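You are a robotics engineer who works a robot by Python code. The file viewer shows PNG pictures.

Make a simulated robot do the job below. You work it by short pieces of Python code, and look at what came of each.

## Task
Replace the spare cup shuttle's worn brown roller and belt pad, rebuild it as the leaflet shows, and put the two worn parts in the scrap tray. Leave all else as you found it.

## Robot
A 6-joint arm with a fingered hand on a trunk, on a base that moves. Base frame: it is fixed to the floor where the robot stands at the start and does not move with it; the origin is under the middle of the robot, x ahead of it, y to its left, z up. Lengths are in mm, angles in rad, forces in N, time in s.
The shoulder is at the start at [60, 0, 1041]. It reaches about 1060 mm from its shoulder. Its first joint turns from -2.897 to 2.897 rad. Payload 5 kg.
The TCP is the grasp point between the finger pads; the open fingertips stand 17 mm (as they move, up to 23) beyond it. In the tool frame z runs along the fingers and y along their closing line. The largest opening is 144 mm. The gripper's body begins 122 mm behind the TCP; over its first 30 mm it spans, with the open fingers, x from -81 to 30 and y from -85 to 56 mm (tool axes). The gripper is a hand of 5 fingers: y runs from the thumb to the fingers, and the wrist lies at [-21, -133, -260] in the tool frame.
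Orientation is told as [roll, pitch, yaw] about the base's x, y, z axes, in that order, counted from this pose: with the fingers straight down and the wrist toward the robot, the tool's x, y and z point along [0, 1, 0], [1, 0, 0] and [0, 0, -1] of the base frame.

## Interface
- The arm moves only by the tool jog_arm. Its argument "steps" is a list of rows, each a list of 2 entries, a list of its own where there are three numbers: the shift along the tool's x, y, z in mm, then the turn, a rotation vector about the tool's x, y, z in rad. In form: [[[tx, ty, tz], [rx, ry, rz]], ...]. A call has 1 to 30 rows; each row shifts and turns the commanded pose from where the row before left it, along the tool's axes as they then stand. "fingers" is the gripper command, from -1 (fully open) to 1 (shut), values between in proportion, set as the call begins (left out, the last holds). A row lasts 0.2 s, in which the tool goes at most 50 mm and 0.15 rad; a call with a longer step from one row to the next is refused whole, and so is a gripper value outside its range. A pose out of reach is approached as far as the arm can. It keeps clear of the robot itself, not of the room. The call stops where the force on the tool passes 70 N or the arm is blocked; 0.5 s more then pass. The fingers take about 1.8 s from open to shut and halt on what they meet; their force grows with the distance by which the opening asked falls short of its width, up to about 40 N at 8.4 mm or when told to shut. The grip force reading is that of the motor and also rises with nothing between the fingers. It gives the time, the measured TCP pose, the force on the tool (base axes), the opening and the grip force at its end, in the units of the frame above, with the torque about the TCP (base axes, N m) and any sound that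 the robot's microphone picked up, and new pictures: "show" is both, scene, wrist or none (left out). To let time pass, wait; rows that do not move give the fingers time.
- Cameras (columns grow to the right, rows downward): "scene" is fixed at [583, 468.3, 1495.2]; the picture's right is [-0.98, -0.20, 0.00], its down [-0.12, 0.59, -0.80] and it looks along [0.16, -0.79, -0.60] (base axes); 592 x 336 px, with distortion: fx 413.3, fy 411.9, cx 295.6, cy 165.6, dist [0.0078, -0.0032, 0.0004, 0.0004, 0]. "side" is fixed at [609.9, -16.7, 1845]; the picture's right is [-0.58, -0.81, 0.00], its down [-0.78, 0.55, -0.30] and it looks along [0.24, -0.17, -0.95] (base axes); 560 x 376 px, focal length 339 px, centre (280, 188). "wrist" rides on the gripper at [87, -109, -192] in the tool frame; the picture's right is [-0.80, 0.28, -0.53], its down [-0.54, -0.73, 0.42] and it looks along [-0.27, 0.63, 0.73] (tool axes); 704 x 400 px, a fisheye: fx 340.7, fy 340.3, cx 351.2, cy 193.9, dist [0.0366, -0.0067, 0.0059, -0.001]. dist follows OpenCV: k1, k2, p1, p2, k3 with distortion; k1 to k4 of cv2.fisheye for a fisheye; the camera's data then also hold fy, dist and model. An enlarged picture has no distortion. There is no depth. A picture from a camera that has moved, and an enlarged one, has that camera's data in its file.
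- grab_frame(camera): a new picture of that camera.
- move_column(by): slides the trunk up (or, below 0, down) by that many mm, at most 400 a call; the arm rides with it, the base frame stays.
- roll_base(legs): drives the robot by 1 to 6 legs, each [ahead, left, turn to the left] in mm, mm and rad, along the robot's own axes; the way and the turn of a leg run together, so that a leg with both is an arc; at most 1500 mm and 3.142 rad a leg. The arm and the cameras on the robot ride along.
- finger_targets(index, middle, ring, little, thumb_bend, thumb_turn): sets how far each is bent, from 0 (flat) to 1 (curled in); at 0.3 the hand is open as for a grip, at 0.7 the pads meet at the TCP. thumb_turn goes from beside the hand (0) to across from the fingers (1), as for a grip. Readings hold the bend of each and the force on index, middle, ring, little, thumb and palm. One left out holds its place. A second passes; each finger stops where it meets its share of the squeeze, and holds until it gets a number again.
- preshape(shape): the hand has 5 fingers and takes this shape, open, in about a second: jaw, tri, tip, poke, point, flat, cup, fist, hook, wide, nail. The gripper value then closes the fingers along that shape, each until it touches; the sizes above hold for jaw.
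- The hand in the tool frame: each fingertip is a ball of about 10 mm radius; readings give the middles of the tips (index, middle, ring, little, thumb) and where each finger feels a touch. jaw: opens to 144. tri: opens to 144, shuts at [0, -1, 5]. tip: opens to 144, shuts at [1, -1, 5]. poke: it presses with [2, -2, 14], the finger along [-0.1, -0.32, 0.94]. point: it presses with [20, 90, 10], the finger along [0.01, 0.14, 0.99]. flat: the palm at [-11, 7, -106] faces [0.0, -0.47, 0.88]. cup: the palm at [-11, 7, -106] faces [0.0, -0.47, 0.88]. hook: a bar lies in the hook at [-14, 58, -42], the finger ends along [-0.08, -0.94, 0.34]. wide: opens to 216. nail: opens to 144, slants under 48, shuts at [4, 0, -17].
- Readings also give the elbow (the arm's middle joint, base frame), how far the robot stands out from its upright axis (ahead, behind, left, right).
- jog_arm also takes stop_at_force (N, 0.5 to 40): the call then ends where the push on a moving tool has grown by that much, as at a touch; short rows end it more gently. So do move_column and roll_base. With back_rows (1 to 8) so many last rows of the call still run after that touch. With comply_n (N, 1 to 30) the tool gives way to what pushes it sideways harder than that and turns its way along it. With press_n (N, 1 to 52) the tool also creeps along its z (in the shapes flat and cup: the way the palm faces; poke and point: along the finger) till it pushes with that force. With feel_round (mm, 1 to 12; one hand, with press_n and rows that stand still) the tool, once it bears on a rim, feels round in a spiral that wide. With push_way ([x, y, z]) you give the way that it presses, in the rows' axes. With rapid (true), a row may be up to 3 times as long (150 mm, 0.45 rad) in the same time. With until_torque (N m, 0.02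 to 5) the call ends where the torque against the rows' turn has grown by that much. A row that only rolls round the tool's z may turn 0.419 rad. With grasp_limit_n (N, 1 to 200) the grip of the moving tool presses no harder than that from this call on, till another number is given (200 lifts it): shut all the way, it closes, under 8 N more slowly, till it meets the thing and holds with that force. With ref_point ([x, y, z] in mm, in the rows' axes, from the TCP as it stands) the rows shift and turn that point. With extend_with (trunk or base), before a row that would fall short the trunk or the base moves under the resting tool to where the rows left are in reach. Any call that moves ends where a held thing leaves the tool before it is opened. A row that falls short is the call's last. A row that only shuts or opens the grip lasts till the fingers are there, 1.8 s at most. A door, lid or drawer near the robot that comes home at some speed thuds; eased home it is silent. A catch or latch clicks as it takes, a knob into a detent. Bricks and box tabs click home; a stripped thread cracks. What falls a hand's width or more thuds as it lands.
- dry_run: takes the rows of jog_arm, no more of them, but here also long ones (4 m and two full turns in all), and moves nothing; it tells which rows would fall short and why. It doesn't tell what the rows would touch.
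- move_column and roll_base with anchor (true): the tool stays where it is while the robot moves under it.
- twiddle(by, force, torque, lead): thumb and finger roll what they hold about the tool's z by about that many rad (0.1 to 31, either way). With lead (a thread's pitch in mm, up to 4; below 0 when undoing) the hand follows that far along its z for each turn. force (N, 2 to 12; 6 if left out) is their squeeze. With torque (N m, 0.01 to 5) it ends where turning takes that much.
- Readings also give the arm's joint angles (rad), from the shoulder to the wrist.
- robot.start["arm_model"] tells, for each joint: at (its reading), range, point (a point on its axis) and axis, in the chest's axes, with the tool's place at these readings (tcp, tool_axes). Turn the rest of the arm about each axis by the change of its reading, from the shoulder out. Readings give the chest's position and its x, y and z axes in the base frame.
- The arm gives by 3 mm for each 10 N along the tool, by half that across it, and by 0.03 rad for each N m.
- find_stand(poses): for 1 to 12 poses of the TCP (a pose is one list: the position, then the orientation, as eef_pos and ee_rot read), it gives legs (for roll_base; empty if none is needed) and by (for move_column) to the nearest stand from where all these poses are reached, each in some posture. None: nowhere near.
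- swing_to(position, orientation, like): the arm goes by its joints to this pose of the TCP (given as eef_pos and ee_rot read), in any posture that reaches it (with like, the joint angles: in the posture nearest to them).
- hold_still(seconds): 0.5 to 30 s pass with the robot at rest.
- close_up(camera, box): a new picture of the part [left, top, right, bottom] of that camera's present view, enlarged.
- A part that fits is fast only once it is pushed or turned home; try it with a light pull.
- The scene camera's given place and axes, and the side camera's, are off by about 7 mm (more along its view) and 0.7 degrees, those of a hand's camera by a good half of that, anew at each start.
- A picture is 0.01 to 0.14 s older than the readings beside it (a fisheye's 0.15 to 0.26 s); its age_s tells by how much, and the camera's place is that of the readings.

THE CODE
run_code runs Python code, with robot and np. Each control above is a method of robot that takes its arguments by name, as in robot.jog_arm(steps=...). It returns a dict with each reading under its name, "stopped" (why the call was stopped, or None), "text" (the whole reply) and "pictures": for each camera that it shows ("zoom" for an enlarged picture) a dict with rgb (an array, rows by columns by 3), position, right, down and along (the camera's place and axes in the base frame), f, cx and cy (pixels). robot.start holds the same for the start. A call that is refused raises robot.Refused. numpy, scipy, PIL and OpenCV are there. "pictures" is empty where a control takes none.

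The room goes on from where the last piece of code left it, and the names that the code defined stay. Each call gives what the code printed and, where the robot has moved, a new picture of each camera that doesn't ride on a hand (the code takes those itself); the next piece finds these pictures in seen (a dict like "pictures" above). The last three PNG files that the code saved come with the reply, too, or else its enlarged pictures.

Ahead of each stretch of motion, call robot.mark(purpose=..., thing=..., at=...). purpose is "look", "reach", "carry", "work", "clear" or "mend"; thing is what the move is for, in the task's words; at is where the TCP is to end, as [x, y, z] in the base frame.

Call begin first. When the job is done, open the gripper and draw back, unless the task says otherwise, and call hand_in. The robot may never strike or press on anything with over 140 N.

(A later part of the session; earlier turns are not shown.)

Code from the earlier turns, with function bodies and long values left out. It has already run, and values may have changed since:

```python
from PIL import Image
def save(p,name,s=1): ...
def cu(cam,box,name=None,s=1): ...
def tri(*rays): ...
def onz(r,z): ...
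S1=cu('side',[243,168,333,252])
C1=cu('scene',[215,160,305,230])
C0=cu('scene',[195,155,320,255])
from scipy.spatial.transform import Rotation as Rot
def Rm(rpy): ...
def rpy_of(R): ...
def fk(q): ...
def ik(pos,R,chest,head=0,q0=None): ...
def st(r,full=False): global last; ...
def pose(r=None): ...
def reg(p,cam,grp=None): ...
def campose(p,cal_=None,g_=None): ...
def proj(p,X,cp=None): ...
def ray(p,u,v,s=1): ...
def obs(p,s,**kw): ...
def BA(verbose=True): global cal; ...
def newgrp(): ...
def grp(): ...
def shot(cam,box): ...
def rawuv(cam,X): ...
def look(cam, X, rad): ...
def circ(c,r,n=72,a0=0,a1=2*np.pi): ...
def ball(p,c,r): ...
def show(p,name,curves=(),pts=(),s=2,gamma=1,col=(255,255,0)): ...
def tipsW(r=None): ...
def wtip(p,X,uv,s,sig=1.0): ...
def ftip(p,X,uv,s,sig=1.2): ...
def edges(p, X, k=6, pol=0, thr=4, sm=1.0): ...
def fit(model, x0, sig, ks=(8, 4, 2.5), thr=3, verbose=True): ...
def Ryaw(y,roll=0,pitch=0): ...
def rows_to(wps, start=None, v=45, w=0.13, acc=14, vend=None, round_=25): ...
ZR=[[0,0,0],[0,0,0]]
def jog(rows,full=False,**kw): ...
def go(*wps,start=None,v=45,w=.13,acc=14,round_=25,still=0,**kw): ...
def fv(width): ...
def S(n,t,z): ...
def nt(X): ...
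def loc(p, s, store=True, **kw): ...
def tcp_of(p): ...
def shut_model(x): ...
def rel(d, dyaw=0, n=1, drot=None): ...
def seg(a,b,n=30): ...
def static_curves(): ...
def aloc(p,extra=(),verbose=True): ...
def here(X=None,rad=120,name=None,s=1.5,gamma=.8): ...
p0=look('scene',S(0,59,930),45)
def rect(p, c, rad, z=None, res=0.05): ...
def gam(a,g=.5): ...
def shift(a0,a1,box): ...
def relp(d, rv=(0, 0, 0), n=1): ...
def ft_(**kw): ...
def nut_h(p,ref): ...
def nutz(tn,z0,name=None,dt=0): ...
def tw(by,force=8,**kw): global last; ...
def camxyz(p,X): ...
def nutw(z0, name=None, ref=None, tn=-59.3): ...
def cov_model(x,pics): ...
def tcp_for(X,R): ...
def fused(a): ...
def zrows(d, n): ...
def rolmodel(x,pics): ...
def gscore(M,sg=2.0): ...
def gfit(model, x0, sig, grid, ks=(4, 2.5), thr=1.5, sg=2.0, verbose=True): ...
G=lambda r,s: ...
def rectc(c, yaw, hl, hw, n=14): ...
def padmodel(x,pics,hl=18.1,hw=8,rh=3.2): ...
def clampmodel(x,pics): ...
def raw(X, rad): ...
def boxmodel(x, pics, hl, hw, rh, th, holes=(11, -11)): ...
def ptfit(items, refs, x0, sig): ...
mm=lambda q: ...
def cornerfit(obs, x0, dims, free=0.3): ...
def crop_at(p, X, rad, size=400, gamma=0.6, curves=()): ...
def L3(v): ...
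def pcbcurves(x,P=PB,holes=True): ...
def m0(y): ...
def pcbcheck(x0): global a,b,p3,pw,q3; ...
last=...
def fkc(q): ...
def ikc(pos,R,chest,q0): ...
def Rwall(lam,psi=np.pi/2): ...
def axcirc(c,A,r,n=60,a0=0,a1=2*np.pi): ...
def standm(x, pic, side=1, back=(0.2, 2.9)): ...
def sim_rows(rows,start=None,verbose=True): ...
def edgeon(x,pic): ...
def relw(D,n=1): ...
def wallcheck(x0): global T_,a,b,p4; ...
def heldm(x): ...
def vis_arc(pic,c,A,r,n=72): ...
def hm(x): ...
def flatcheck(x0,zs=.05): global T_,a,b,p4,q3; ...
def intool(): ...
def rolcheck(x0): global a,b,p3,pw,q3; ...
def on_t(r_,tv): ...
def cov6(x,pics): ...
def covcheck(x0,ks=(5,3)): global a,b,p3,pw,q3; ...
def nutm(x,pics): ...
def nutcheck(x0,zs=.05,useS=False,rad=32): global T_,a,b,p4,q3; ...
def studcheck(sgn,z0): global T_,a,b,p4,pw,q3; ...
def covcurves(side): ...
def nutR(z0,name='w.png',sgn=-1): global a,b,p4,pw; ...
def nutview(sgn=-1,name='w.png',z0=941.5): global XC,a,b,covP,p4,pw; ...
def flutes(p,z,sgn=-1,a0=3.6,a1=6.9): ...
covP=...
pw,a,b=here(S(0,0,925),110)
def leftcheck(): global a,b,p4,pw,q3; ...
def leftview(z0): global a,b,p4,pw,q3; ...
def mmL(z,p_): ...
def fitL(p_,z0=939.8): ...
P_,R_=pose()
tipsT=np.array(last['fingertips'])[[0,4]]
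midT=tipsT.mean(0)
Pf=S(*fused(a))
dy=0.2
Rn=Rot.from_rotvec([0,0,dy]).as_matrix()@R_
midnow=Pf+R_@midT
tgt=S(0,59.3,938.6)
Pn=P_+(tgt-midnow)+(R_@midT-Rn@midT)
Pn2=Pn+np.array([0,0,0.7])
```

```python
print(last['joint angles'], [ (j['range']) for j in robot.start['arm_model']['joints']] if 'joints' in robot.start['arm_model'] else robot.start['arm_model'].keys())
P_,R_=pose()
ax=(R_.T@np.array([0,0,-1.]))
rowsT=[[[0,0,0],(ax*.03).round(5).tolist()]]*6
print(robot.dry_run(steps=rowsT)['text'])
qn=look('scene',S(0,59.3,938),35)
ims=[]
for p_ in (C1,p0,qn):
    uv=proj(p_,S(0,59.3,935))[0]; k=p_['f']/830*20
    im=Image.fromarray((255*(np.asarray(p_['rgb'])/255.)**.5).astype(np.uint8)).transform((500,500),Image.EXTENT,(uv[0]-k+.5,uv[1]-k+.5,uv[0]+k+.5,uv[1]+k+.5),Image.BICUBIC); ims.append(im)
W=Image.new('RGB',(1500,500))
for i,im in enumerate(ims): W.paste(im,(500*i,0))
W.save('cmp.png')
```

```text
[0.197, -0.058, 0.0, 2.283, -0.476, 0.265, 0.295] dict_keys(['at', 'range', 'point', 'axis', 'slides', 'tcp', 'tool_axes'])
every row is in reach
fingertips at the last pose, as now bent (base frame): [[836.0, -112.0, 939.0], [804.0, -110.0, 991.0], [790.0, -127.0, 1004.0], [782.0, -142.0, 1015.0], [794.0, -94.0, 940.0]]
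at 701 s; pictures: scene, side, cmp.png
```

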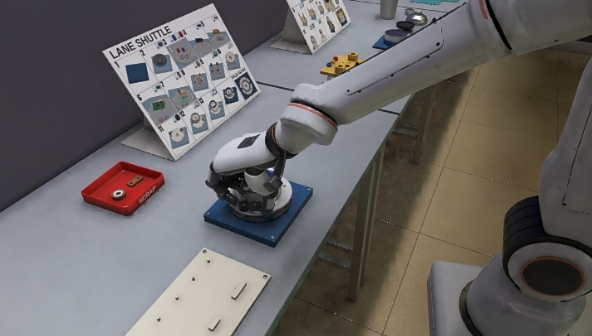

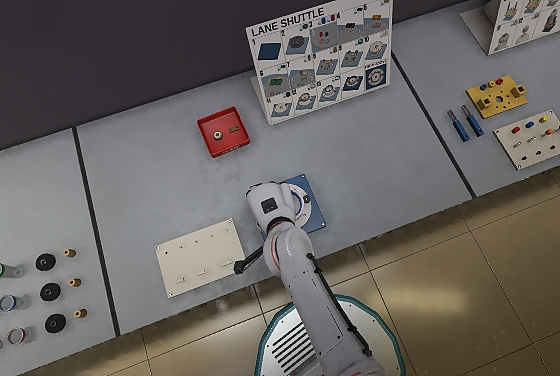

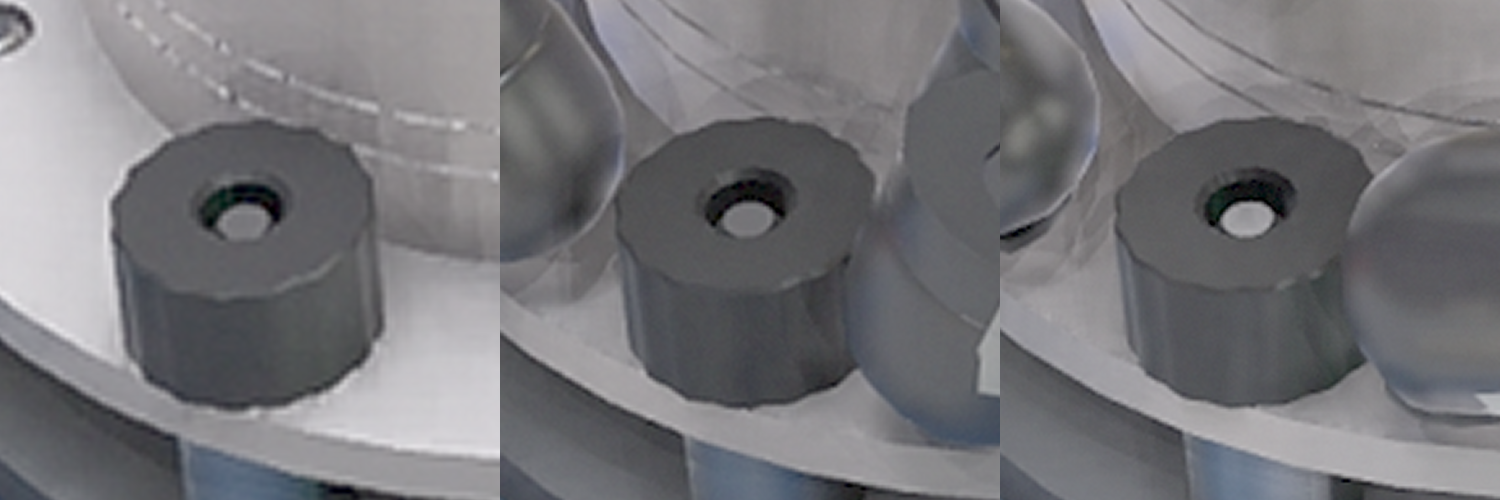

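```python
robot.mark(purpose='work',thing='left thumb nut',at=list(map(float,last['eef_pos'])))
r=jog([ZR]*4,fingers=1,grasp_limit_n=11)
print(r['fingertips'][0],r['fingertips'][4])
r0=robot.hold_still(seconds=0.5); st(r0); print(r0.get('mean force'))
w0=look('wrist',S(0,59.3,938),25); s0=look('scene',S(0,59.3,938),35)
show(w0,'w.png',s=1,gamma=.5); show(s0,'s.png',s=1.6,gamma=.5)
```

```text
t 702.6 pos [812.5, -107.0, 923.2] rot [-0.095, -0.057, -0.223] F [-0.1, 0.0, 1.9] T [0.01, 0.03, -0.01] w 14.2 gf 11.5 ff [9.3, 0.1, 0.0, 0.1, 9.3, 0.0] stop None 
  >> ['mean force: [-0.05, -0.21, 0.85]', 'touch: [[3.5, 8.5, -13.5], -, -, -, [1.5, -11.6, -13.5]]', "joints allow a turn about the tool's z of: [0.0, 0.0]"]
[3.6, 16.0, -16.0] [3.0, -20.3, -18.1]
t 703.1 pos [812.5, -107.0, 923.1] rot [-0.095, -0.057, -0.223] F [0.2, 0.0, 2.6] T [0.02, 0.03, 0.03] w 14.2 gf 11.4 ff [9.7, 0.1, 0.1, 0.0, 9.5, 0.0] stop None 
[-0.04, -0.17, 2.25]
at 703 s; pictures: scene, side, w.png, s.png
```

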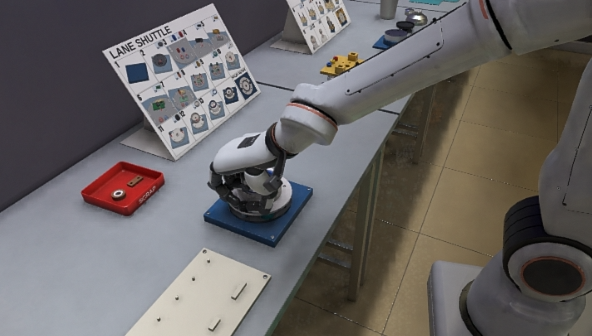

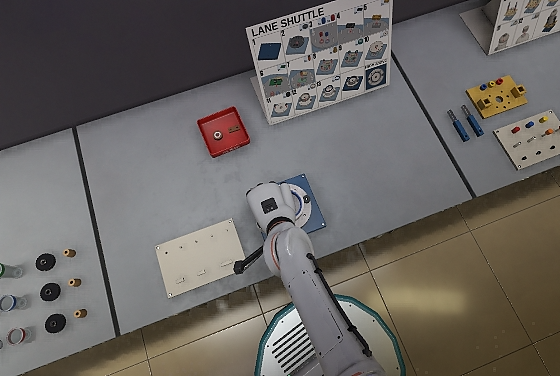

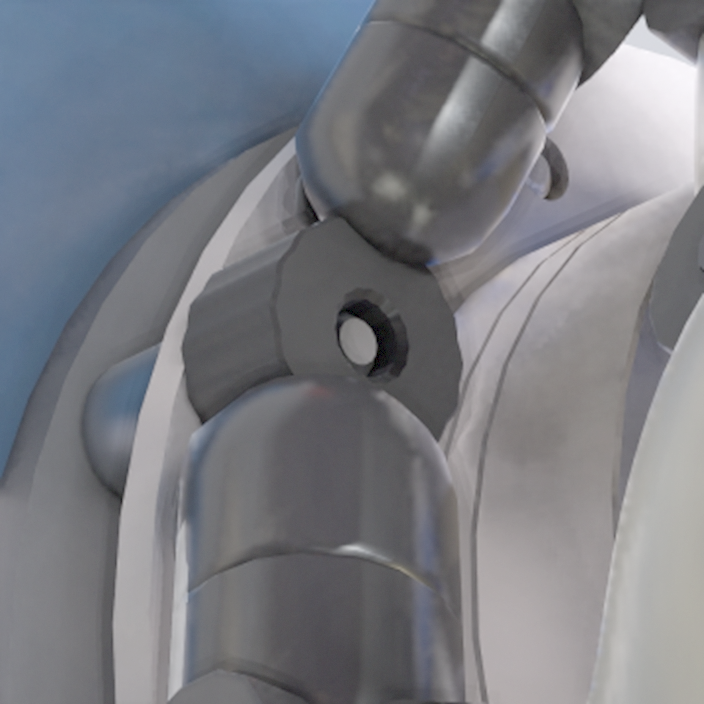

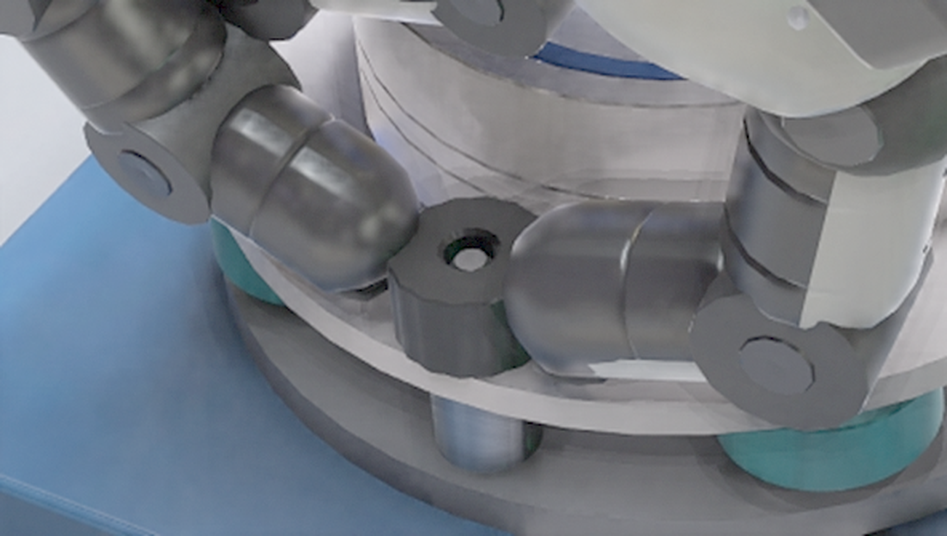

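```python
P_,R_=pose(); ax=(R_.T@np.array([0,0,-1.]))
rowsT=[[[0,0,0],(ax*.03).round(5).tolist()]]*6
r=jog(rowsT+[ZR]*2,ref_point=[2.5,-1.5,-13.5],until_torque=.15)
print(r['fingertips'][0],r['fingertips'][4])
w1=look('wrist',S(0,59.3,938),25); s1=look('scene',S(0,59.3,938),35)
W=Image.new('RGB',(1200,600))
for i,p_ in enumerate((s0,s1)): W.paste(crop_at(p_,S(0,59.3,936),20,600,.5),(600*i,0))
W.save('cmp.png')
```

```text
t 705.1 pos [812.4, -106.8, 923.1] rot [-0.093, -0.064, -0.399] F [-2.3, 0.1, 1.6] T [0.02, -0.03, 0.13] w 13.6 gf 11.0 ff [9.7, 0.0, 0.0, 0.0, 11.1, 0.0] stop None 
  >> ['mean force: [-0.42, 1.4, 1.89]', 'touch: [[3.5, 9.1, -13.7], -, -, -, [2.7, -12.2, -16.0]]', "joints allow a turn about the tool's z of: [3.491, 0.0]"]
[3.6, 16.0, -16.0] [1.9, -19.9, -18.1]
at 705 s; pictures: scene, side, cmp.png
```

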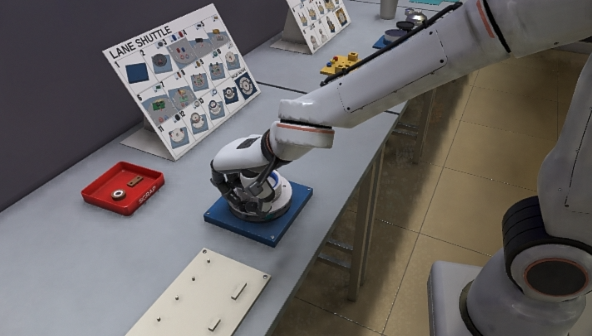

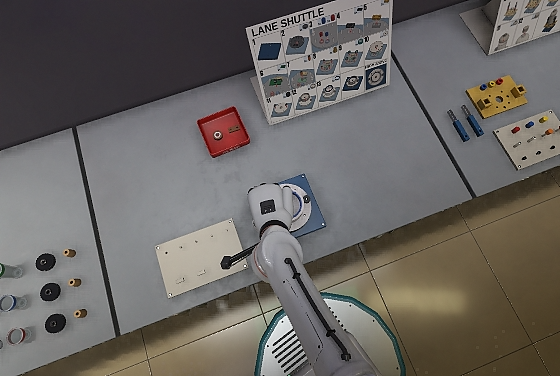

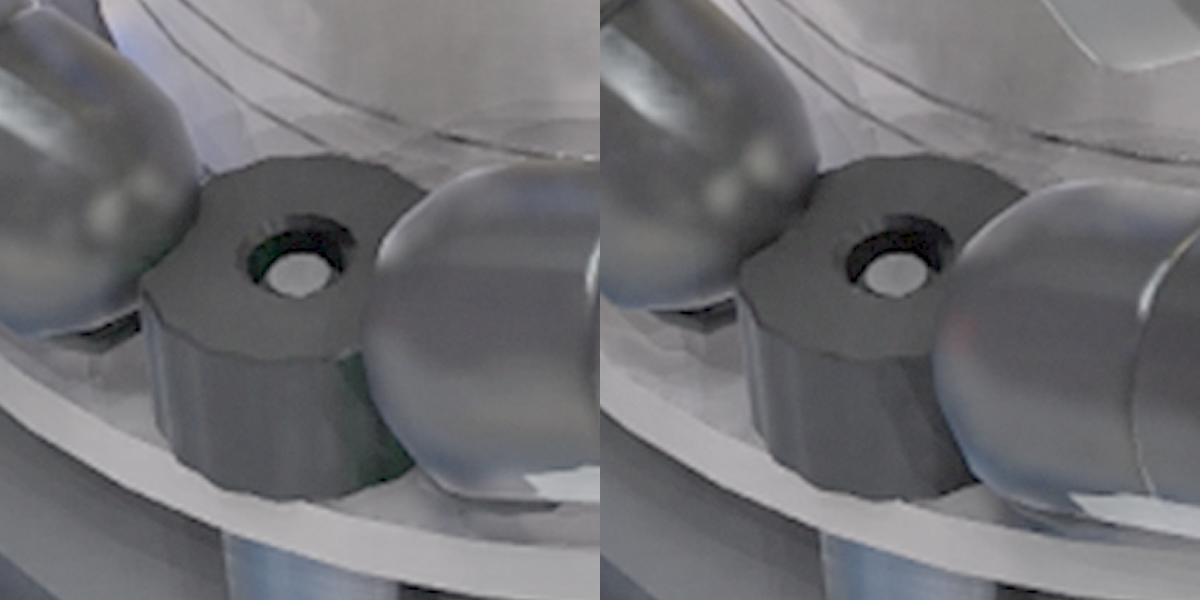

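```python
r0=robot.hold_still(seconds=0.5); st(r0); print(r0.get('mean force'), r0['joint angles'])
print(robot.start['eef_pos'],robot.start['ee_rot'],robot.start['joint angles'])
P_,R_=pose()
Pup=P_+[0,0,70]; Pend=np.array([690.,-60,1120])
rowsB=rows_to([(Pup,None),(Pend,None)],None,45,.13,14,round_=30)
print(len(rowsB),robot.dry_run(steps=rowsB)['text'])
print(np.round(np.cumsum([R_@np.array(k[0]) for k in rowsB],0),1))
try: print(sim_rows(rowsB))
except Exception as e: print(e)
```

```text
t 705.6 pos [812.4, -106.9, 923.1] rot [-0.093, -0.065, -0.399] F [-1.2, 0.3, 1.3] T [0.01, -0.02, 0.06] w 13.6 gf 10.9 ff [9.8, 0.0, 0.0, 0.0, 11.0, 0.1] stop None 
[-0.93, 0.46, 1.79] [0.127, -0.049, 0.0, 2.278, -0.93, 0.393, 0.859]
[398.2, -221.0, 1084.7] [-0.001, 0.001, -0.001] [0.867, -0.375, 0.0, 2.135, 0.248, 1.185, -1.412]
9 would fall short: row 9 (row 9: the arm would meet the robot's body; short by 7.0 mm and 0.0 rad; the last pose is in reach with the trunk moved by 50.0 mm; with extend_with the robot looks for a place from which the rows are in reach)
fingertips at the last pose, as now bent (base frame): [[708.0, -62.0, 1137.0], [682.0, -62.0, 1204.0], [670.0, -82.0, 1216.0], [662.0, -97.0, 1225.0], [674.0, -50.0, 1137.0]]
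[[   0.     0.     8.1]
 [  -0.     0.    28.9]
 [  -3.     1.1   61.7]
 [ -24.7    9.5   95.6]
 [ -52.8   20.3  124.8]
 [ -80.8   31.   153.8]
 [-103.    39.5  176.8]
 [-116.9   44.8  191.2]
 [-122.4   46.9  196.9]]
[  2.  57. 931.] [ 0.13 -0.06  0.    2.27 -0.9   0.41  0.82] 0.0 max n 70.0 min z 911.0
[  2.  57. 952.] [ 0.13 -0.1   0.    2.25 -0.81  0.46  0.7 ] 0.0 max n 70.0 min z 932.0
[ -1.  57. 985.] [ 0.12 -0.15  0.    2.21 -0.72  0.54  0.55] 0.0 max n 67.0 min z 965.0
[ -25.   60. 1019.] [ 0.11 -0.25  0.    2.22 -0.68  0.65  0.45] 0.0 max n 44.0 min z 999.0
[ -55.   63. 1048.] [ 0.08 -0.36  0.    2.24 -0.66  0.75  0.38] 0.0 max n 14.0 min z 1028.0
[ -84.   66. 1077.] [ 0.05 -0.47  0.    2.24 -0.67  0.87  0.32] 0.0 max n -16.0 min z 1057.0
[-108.   69. 1100.] [ 0.03 -0.54  0.    2.24 -0.69  0.98  0.27] 0.0 max n -40.0 min z 1080.0
[-123.   70. 1114.] [ 0.01 -0.59  0.    2.23 -0.7   1.04  0.25] 0.0 max n -55.0 min z 1095.0
[-129.   71. 1120.] [-0.   -0.6   0.    2.23 -0.71  1.07  0.24] 0.0 max n -61.0 min z 1100.0
(array([ 689.999,  -59.998, 1120.   ]), array([[ 0.392,  0.92 ,  0.024],
       [ 0.915, -0.388, -0.111],
       [-0.093,  0.065, -0.994]]))
at 706 s; pictures: scene, side
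```

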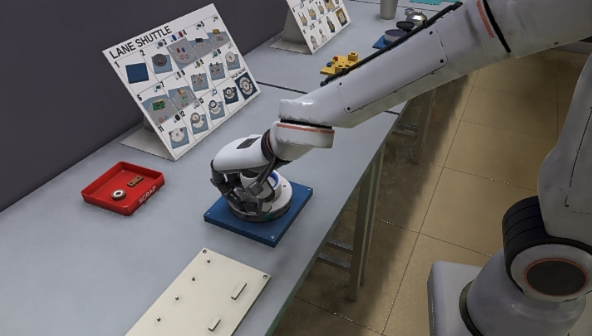

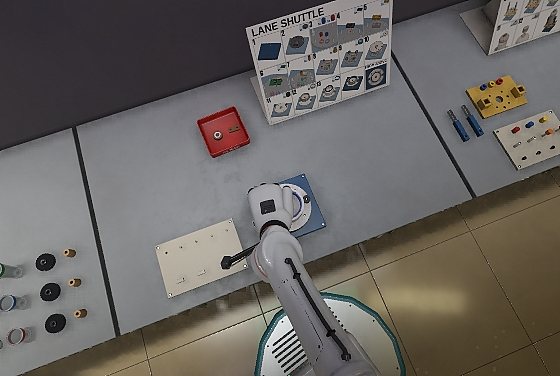

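```python
P_,R_=pose()
Pup=P_+[0,0,65]; Pend=np.array([670.,-270,1110]); Rend=Rm([0,0,-0.4])
rowsB=rows_to([(Pup,None),(Pend,Rend)],None,45,.13,12,round_=25)
d=robot.dry_run(steps=rowsB)['text']; print(len(rowsB),d)
if d.startswith('every row'):
    robot.mark(purpose='clear',thing='left thumb nut',at=Pend.tolist())
    r=jog([ZR]*2,fingers=0.62)
    print(r['fingertips'][0],r['fingertips'][4])
    if r['gripper_width']>23 and np.linalg.norm(r['force'])<4:
        r=jog(rowsB[:3])
        if r['stopped'] is None: r=jog(rowsB[3:]+[ZR]*2,fingers=-1,grasp_limit_n=200)
```

```text
11 every row is in reach
fingertips at the last pose, as now bent (base frame): [[688.0, -274.0, 1126.0], [664.0, -282.0, 1193.0], [652.0, -303.0, 1203.0], [644.0, -318.0, 1210.0], [654.0, -262.0, 1128.0]]
t 707.3 pos [812.7, -107.1, 922.6] rot [-0.092, -0.063, -0.401] F [-0.9, -0.1, 0.6] T [-0.01, -0.02, 0.02] w 28.0 gf 0.1 ff [0.1, 0.1, 0.0, 0.0, 0.0, 0.0] stop None 
  >> ['mean force: [-0.26, 0.16, 0.56]', "joints allow a turn about the tool's z of: [3.491, 0.0]"]
[2.6, 23.7, -16.5] [3.5, -25.5, -18.3]
t 708.4 pos [812.0, -107.9, 977.0] rot [-0.089, -0.058, -0.4] F [0.7, -0.2, -0.1] T [-0.01, 0.07, 0.01] w 28.1 gf 0.0 ff [0.1, 0.0, 0.0, 0.0, 0.1, 0.0] stop None 
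  >> ["joints allow a turn about the tool's z of: [3.665, 0.0]"]
t 710.4 pos [671.2, -270.9, 1112.4] rot [-0.001, -0.001, -0.403] F [0.7, 0.6, -1.0] T [0.0, 0.01, 0.03] w 136.1 gf 0.0 ff [0.1, 0.0, 0.1, 0.0, 0.0, 0.1] stop None 
  >> ['mean force: [-0.3, -0.36, 0.29]', "joints allow a turn about the tool's z of: [2.618, -1.745]"]
at 711 s; pictures: scene, side
```

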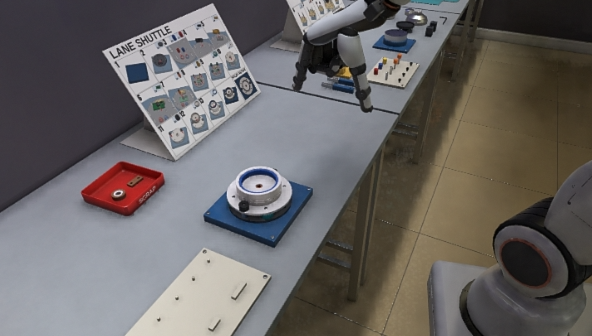

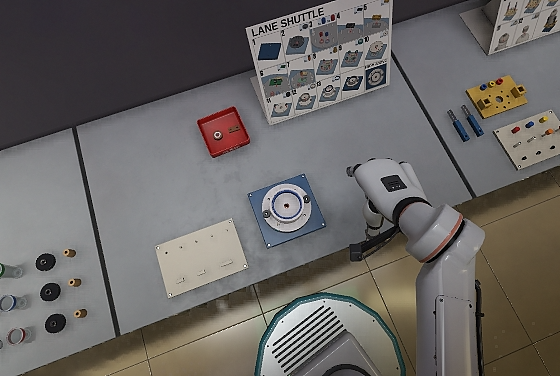

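```python
qa=look('scene',S(0,0,925),85); qb=look('side',S(0,0,925),85)
try:
    print('covP',np.round(covP,3))
    xx=gfit(lambda x:cov6(x,[qa,qb]),[-.9,.97,927.1,0,0,0],[1,1,1,.02,.01,.01],{2:np.arange(-2,2.1,.5)},ks=(6,4),sg=3,thr=.8,verbose=False)
    print('cover fit',np.round(xx,3))
except Exception as e: print('err',e)
W=Image.new('RGB',(1600,800))
for i,p_ in enumerate((C0,qa)): W.paste(crop_at(p_,S(0,0,920),90,800,.6),(800*i,0))
W.save('cmp.png')
# whole scene start vs now
sc0=robot.start['pictures']; print(list(sc0.keys()))
n1=robot.grab_frame(camera='scene')['pictures']['scene']['rgb']; n2=robot.grab_frame(camera='side')['pictures']['side']['rgb']
W=Image.new('RGB',(1184,712))
W.paste(Image.fromarray(np.asarray(sc0['scene']['rgb'])),(0,0)); W.paste(Image.fromarray(np.asarray(n1)),(592,0))
if 'side' in sc0: W.paste(Image.fromarray(np.asarray(sc0['side']['rgb'])),(0,336))
W.paste(Image.fromarray(np.asarray(n2)),(592,336))
W.resize((1776,1068),Image.LANCZOS).save('all.png')
t1=shot('scene',[70,150,180,225]); t2=shot('side',[240,160,335,255]); t3=shot('side',[240,0,400,130])
ims=[Image.fromarray(np.asarray(t['rgb'])) for t in (t1,t2,t3)]
W=Image.new('RGB',(sum(int(i.width*500/i.height) for i in ims),500)); o=0
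for i in ims:
    j=i.resize((int(i.width*500/i.height),500),Image.LANCZOS); W.paste(j,(o,0)); o+=j.width
W.save('t.png')
```

```text
covP [ -0.917   0.966 927.123  -0.001  -0.005  -0.001]
cover fit [  0.417  -0.649 927.041  -0.011  -0.003  -0.   ]
['scene', 'wrist', 'side']
at 718 s; pictures: cmp.png, all.png
```

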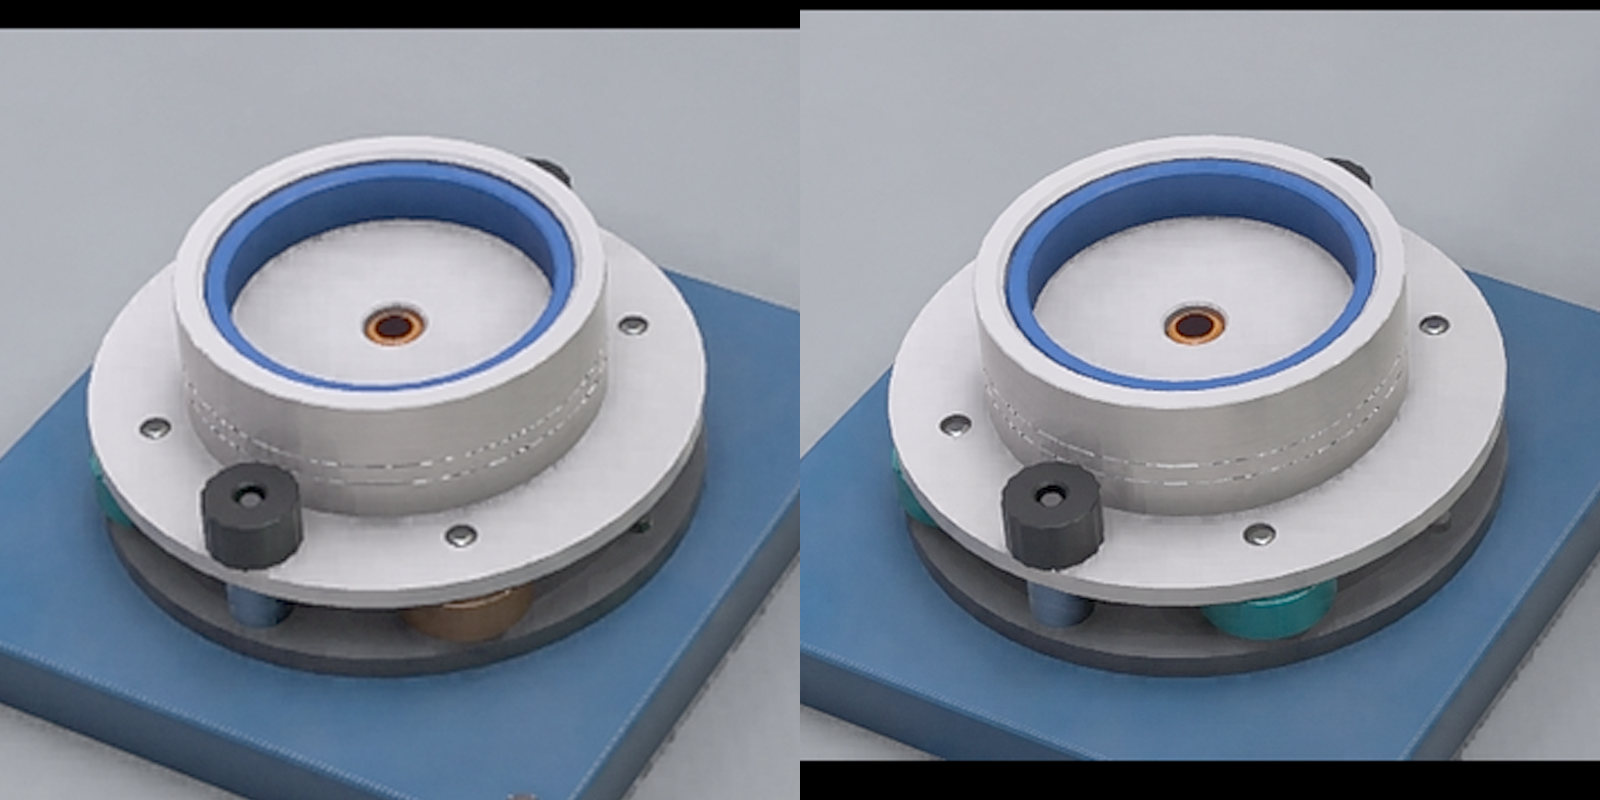

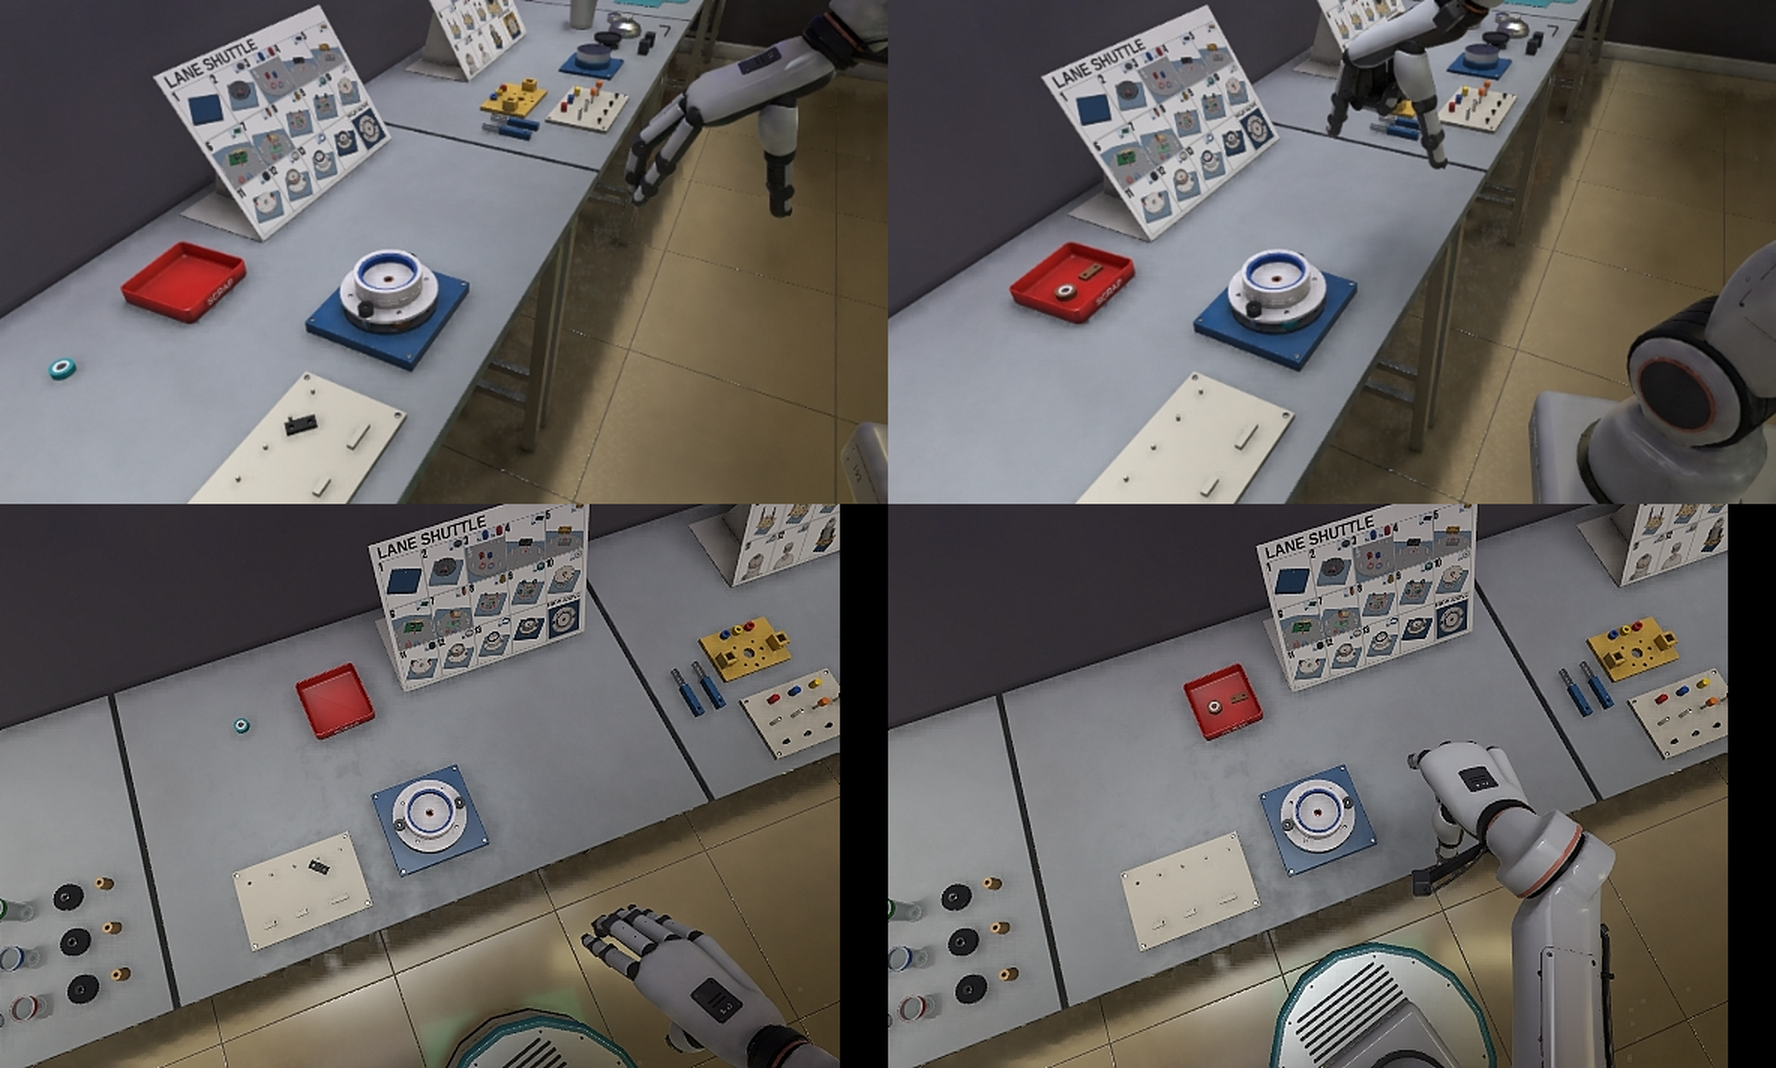

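```python
qa=look('scene',S(0,0,945),52); qb=look('side',S(0,0,945),52)
W=Image.new('RGB',(1800,900))
for i,p_ in enumerate((C1,qa)): W.paste(crop_at(p_,S(0,0,945),55,900,.8),(900*i,0))
W.save('cmp.png')
# which saved pictures hold the nest
c=[]
for k,v in list(globals().items()):
    if isinstance(v,dict) and 'rgb' in v and 'f' in v:
        try:
            uv=proj(v,S(0,0,945))[0]; h,w=v['rgb'].shape[:2]
            if 0<uv[0]<w and 0<uv[1]<h: c.append((k,v.get('cam'),round(v['f']),v.get('grp')))
        except Exception as e: pass
print(c)
```

```text
[('S1', 'side', 1519, None), ('C1', 'scene', 1969, None), ('C0', 'scene', 1379, None), ('p', 'wrist', 1182, 'g125'), ('W0', 'wrist', 1562, 'g0'), ('p_', 'scene', 2867, None), ('ps', 'side', 2239, None), ('W1', 'wrist', 1219, 'g1'), ('pc', 'scene', 4175, None), ('W2', 'wrist', 616, 'g2'), ('W3', 'wrist', 683, 'g4'), ('W4', 'wrist', 599, 'g7'), ('W5', 'wrist', 671, 'g11'), ('pw2', 'wrist', 528, 'g169'), ('pw', 'wrist', 444, 'g227'), ('s2', 'scene', 3132, None), ('sB', 'scene', 1839, None), ('pn', 'wrist', 557, 'g45'), ('REF0', 'wrist', 688, 'g68'), ('d1', 'wrist', 2626, 'g68'), ('d2', 'wrist', 2626, 'g68'), ('pc0', 'scene', 3830, None), ('pc2', 'scene', 5516, None), ('sd_', 'side', 3988, None), ('ps_', 'side', 3988, None), ('p2', 'wrist', 2167, 'g128'), ('q2', 'scene', 1789, None), ('qs', 'scene', 1352, None), ('p3', 'wrist', 862, 'g180'), ('pp', 'wrist', 1219, 'g1'), ('q4', 'scene', 3727, None), ('fs', 'side', 339, None), ('zf', 'side', 594, None), ('z3', 'side', 2200, None), ('z4', 'side', 4557, None), ('qa', 'scene', 2867, None), ('qb', 'side', 3358, None), ('t2', 'side', 1343, None)]
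at 721 s; pictures: cmp.png
```

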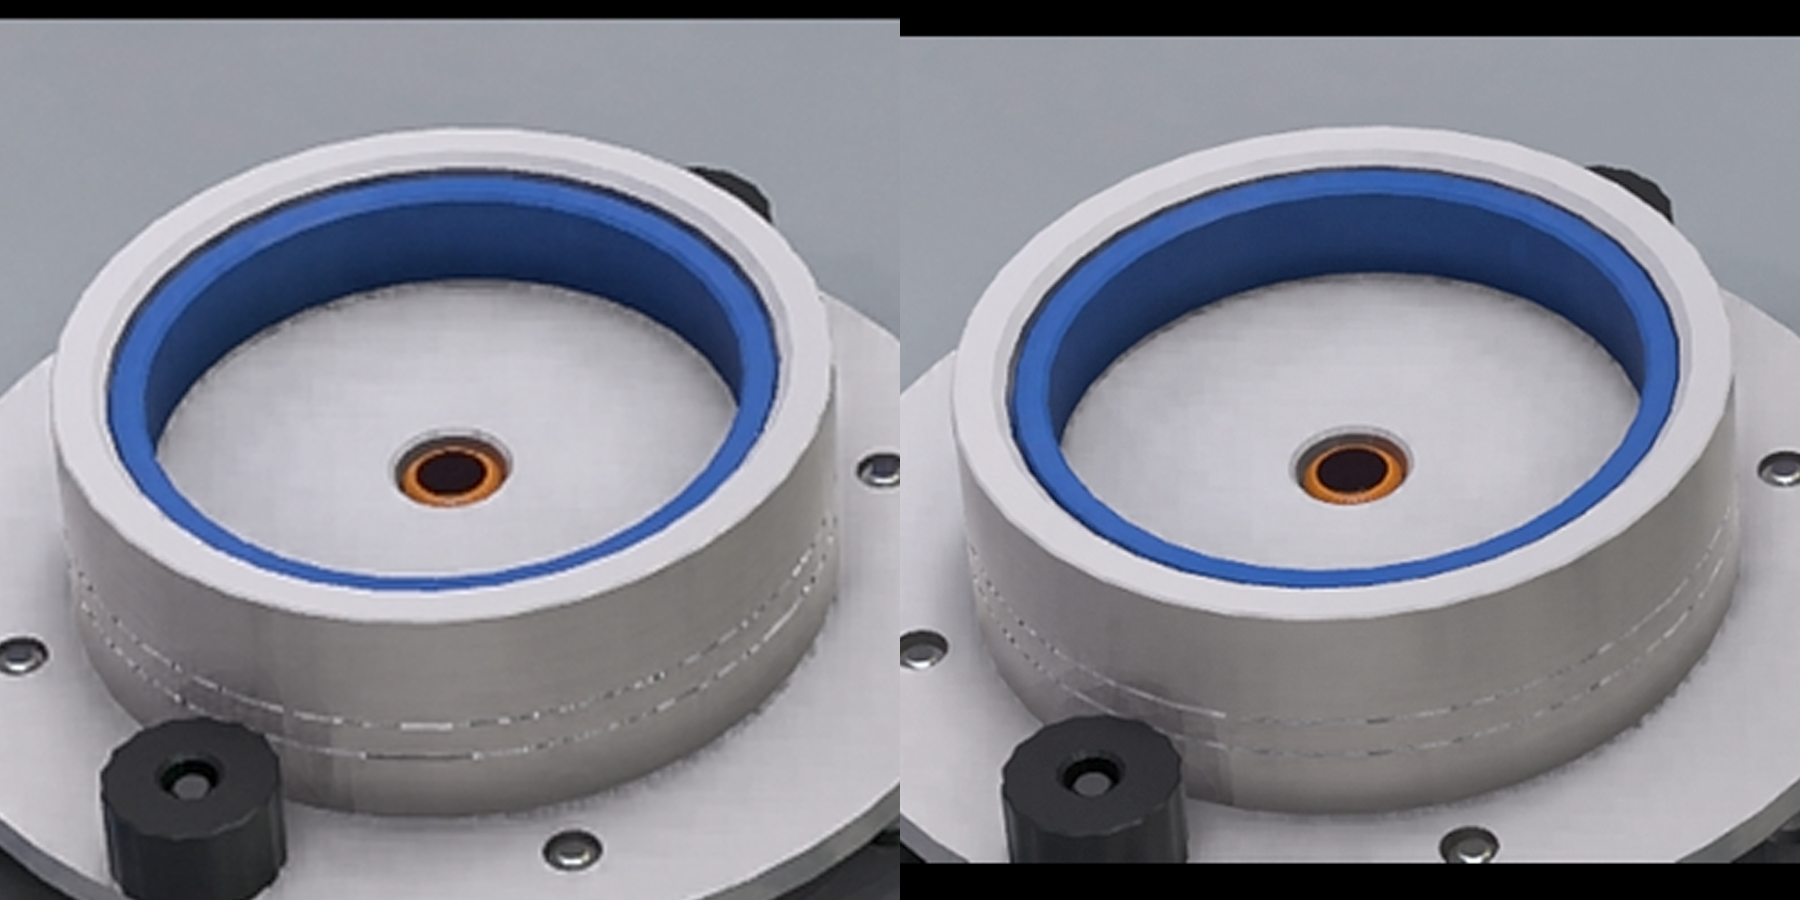

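```python
W=Image.new('RGB',(1800,900))
for i,p_ in enumerate((S1,qb)): W.paste(crop_at(p_,S(0,0,950),55,900,.8),(900*i,0))
W.save('cmp.png')
from scipy.optimize import least_squares
from scipy.ndimage import map_coordinates, gaussian_filter
def blue(p_):
    A=np.asarray(p_['rgb']).astype(float); return gaussian_filter((A[...,2]-A[...,0])/(A.sum(2)+30),.7)
def inner_pts(p_,z,a0,a1,r0=30,r1=41):
    B=blue(p_); out=[]
    for an in np.arange(a0,a1,.04):
        rr=np.arange(r0,r1,.05); X=np.array([S(r*np.cos(an),r*np.sin(an),z) for r in rr]); uv=proj(p_,X)
        v=map_coordinates(B,[uv[:,1],uv[:,0]],order=1); th=(v[:10].mean()+v.max())/2; k=np.argmax(v>th)
        if v.max()-v[:10].mean()>.08: out.append((an,rr[k]))
    return np.array(out)
def cfit(pts):
    A=np.c_[np.ones(len(pts)),np.cos(pts[:,0]),np.sin(pts[:,0])]
    r=least_squares(lambda x:A@x-pts[:,1],[35,0,0],loss='soft_l1',f_scale=.1); return r.x.round(2),np.std(A@r.x-pts[:,1]).round(2)
for nm,p_ in (('S1',S1),('now',qb),('now2',look('side',S(0,0,945),80))):
    print(nm,cfit(inner_pts(p_,950,0,2*np.pi,26,42)))
for nm,p_ in (('C1',C1),('C0',C0),('now',qa),('now2',look('scene',S(0,0,945),80))):
    print(nm,'near top',cfit(inner_pts(p_,955,0.2,2.9,26,42)),'far bottom',cfit(inner_pts(p_,941,3.6,6.2,26,42)))
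```

```text
S1 (array([35.1 , -0.07,  0.15]), np.float64(0.47))
now (array([35.17,  0.23, -1.37]), np.float64(0.49))
now2 (array([35.2 ,  0.3 , -1.44]), np.float64(0.47))
C1 near top (array([32.1 , -1.3 ,  3.94]), np.float64(1.24)) far bottom (array([35.89,  1.81, -2.82]), np.float64(1.19))
C0 near top (array([32.31, -0.93,  3.56]), np.float64(1.23)) far bottom (array([35.69,  2.26, -3.24]), np.float64(1.16))
now near top (array([32.56, -0.63,  2.04]), np.float64(1.22)) far bottom (array([35.25,  2.46, -4.65]), np.float64(1.29))
now2 near top (array([32.87, -0.55,  1.81]), np.float64(1.21)) far bottom (array([35.25,  2.54, -4.74]), np.float64(1.28))
at 725 s; pictures: cmp.png
```

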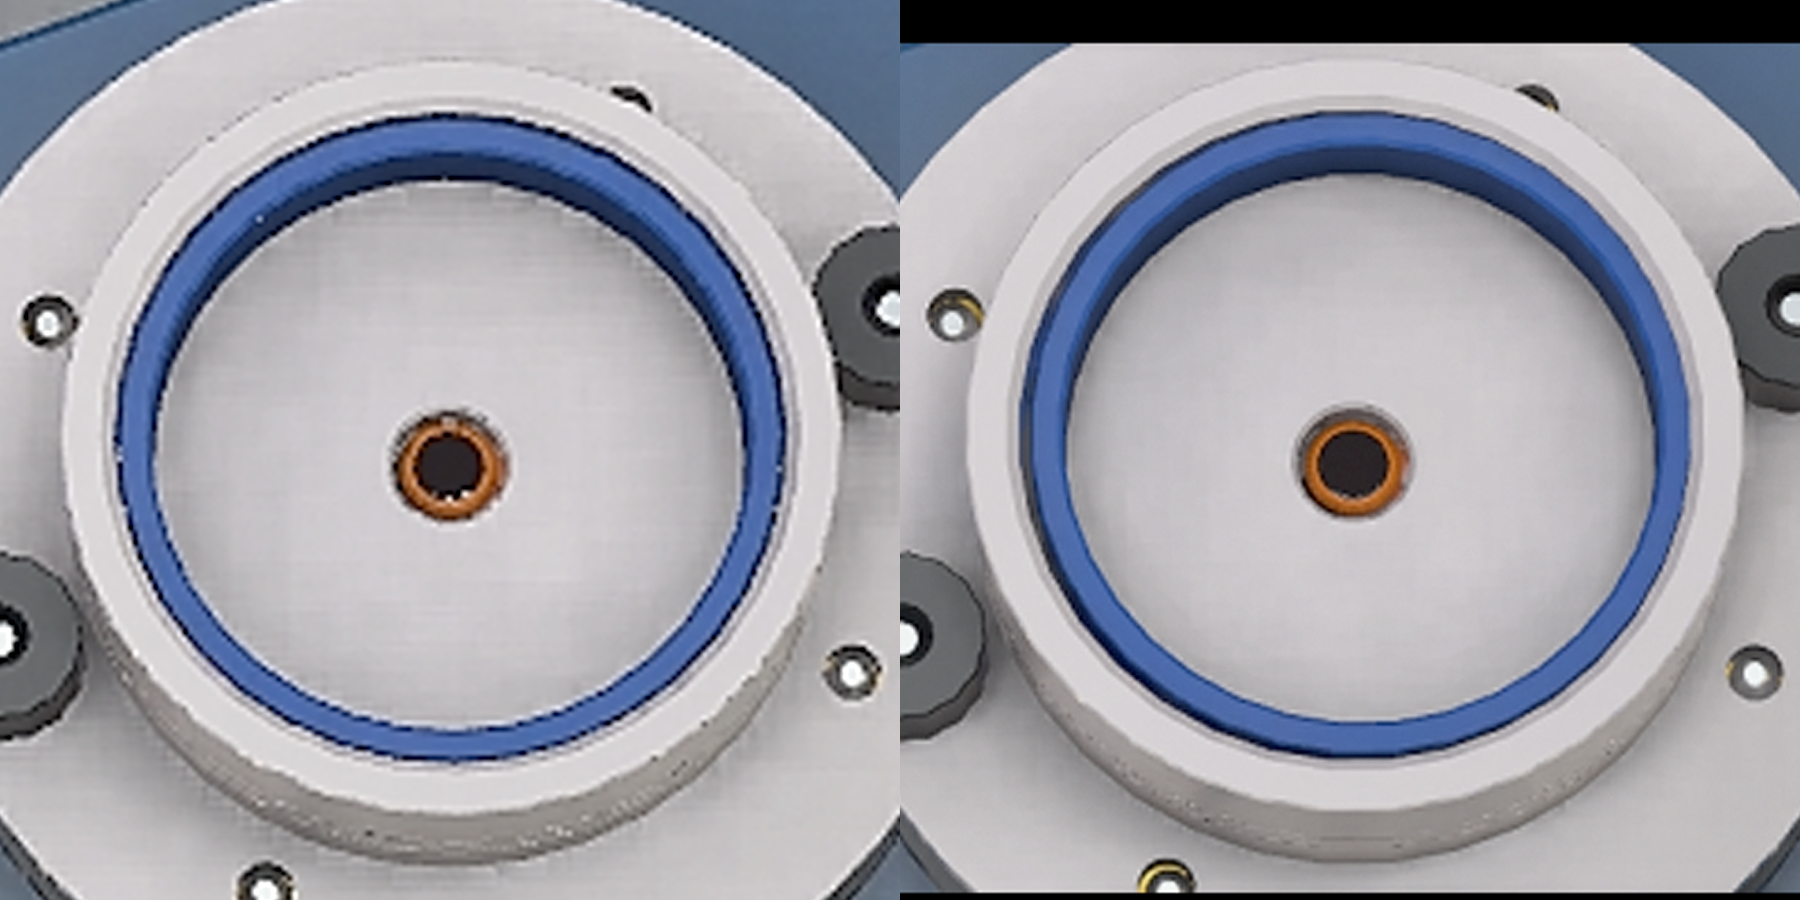

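Request:
hand_in()

```text
Handed in.
```

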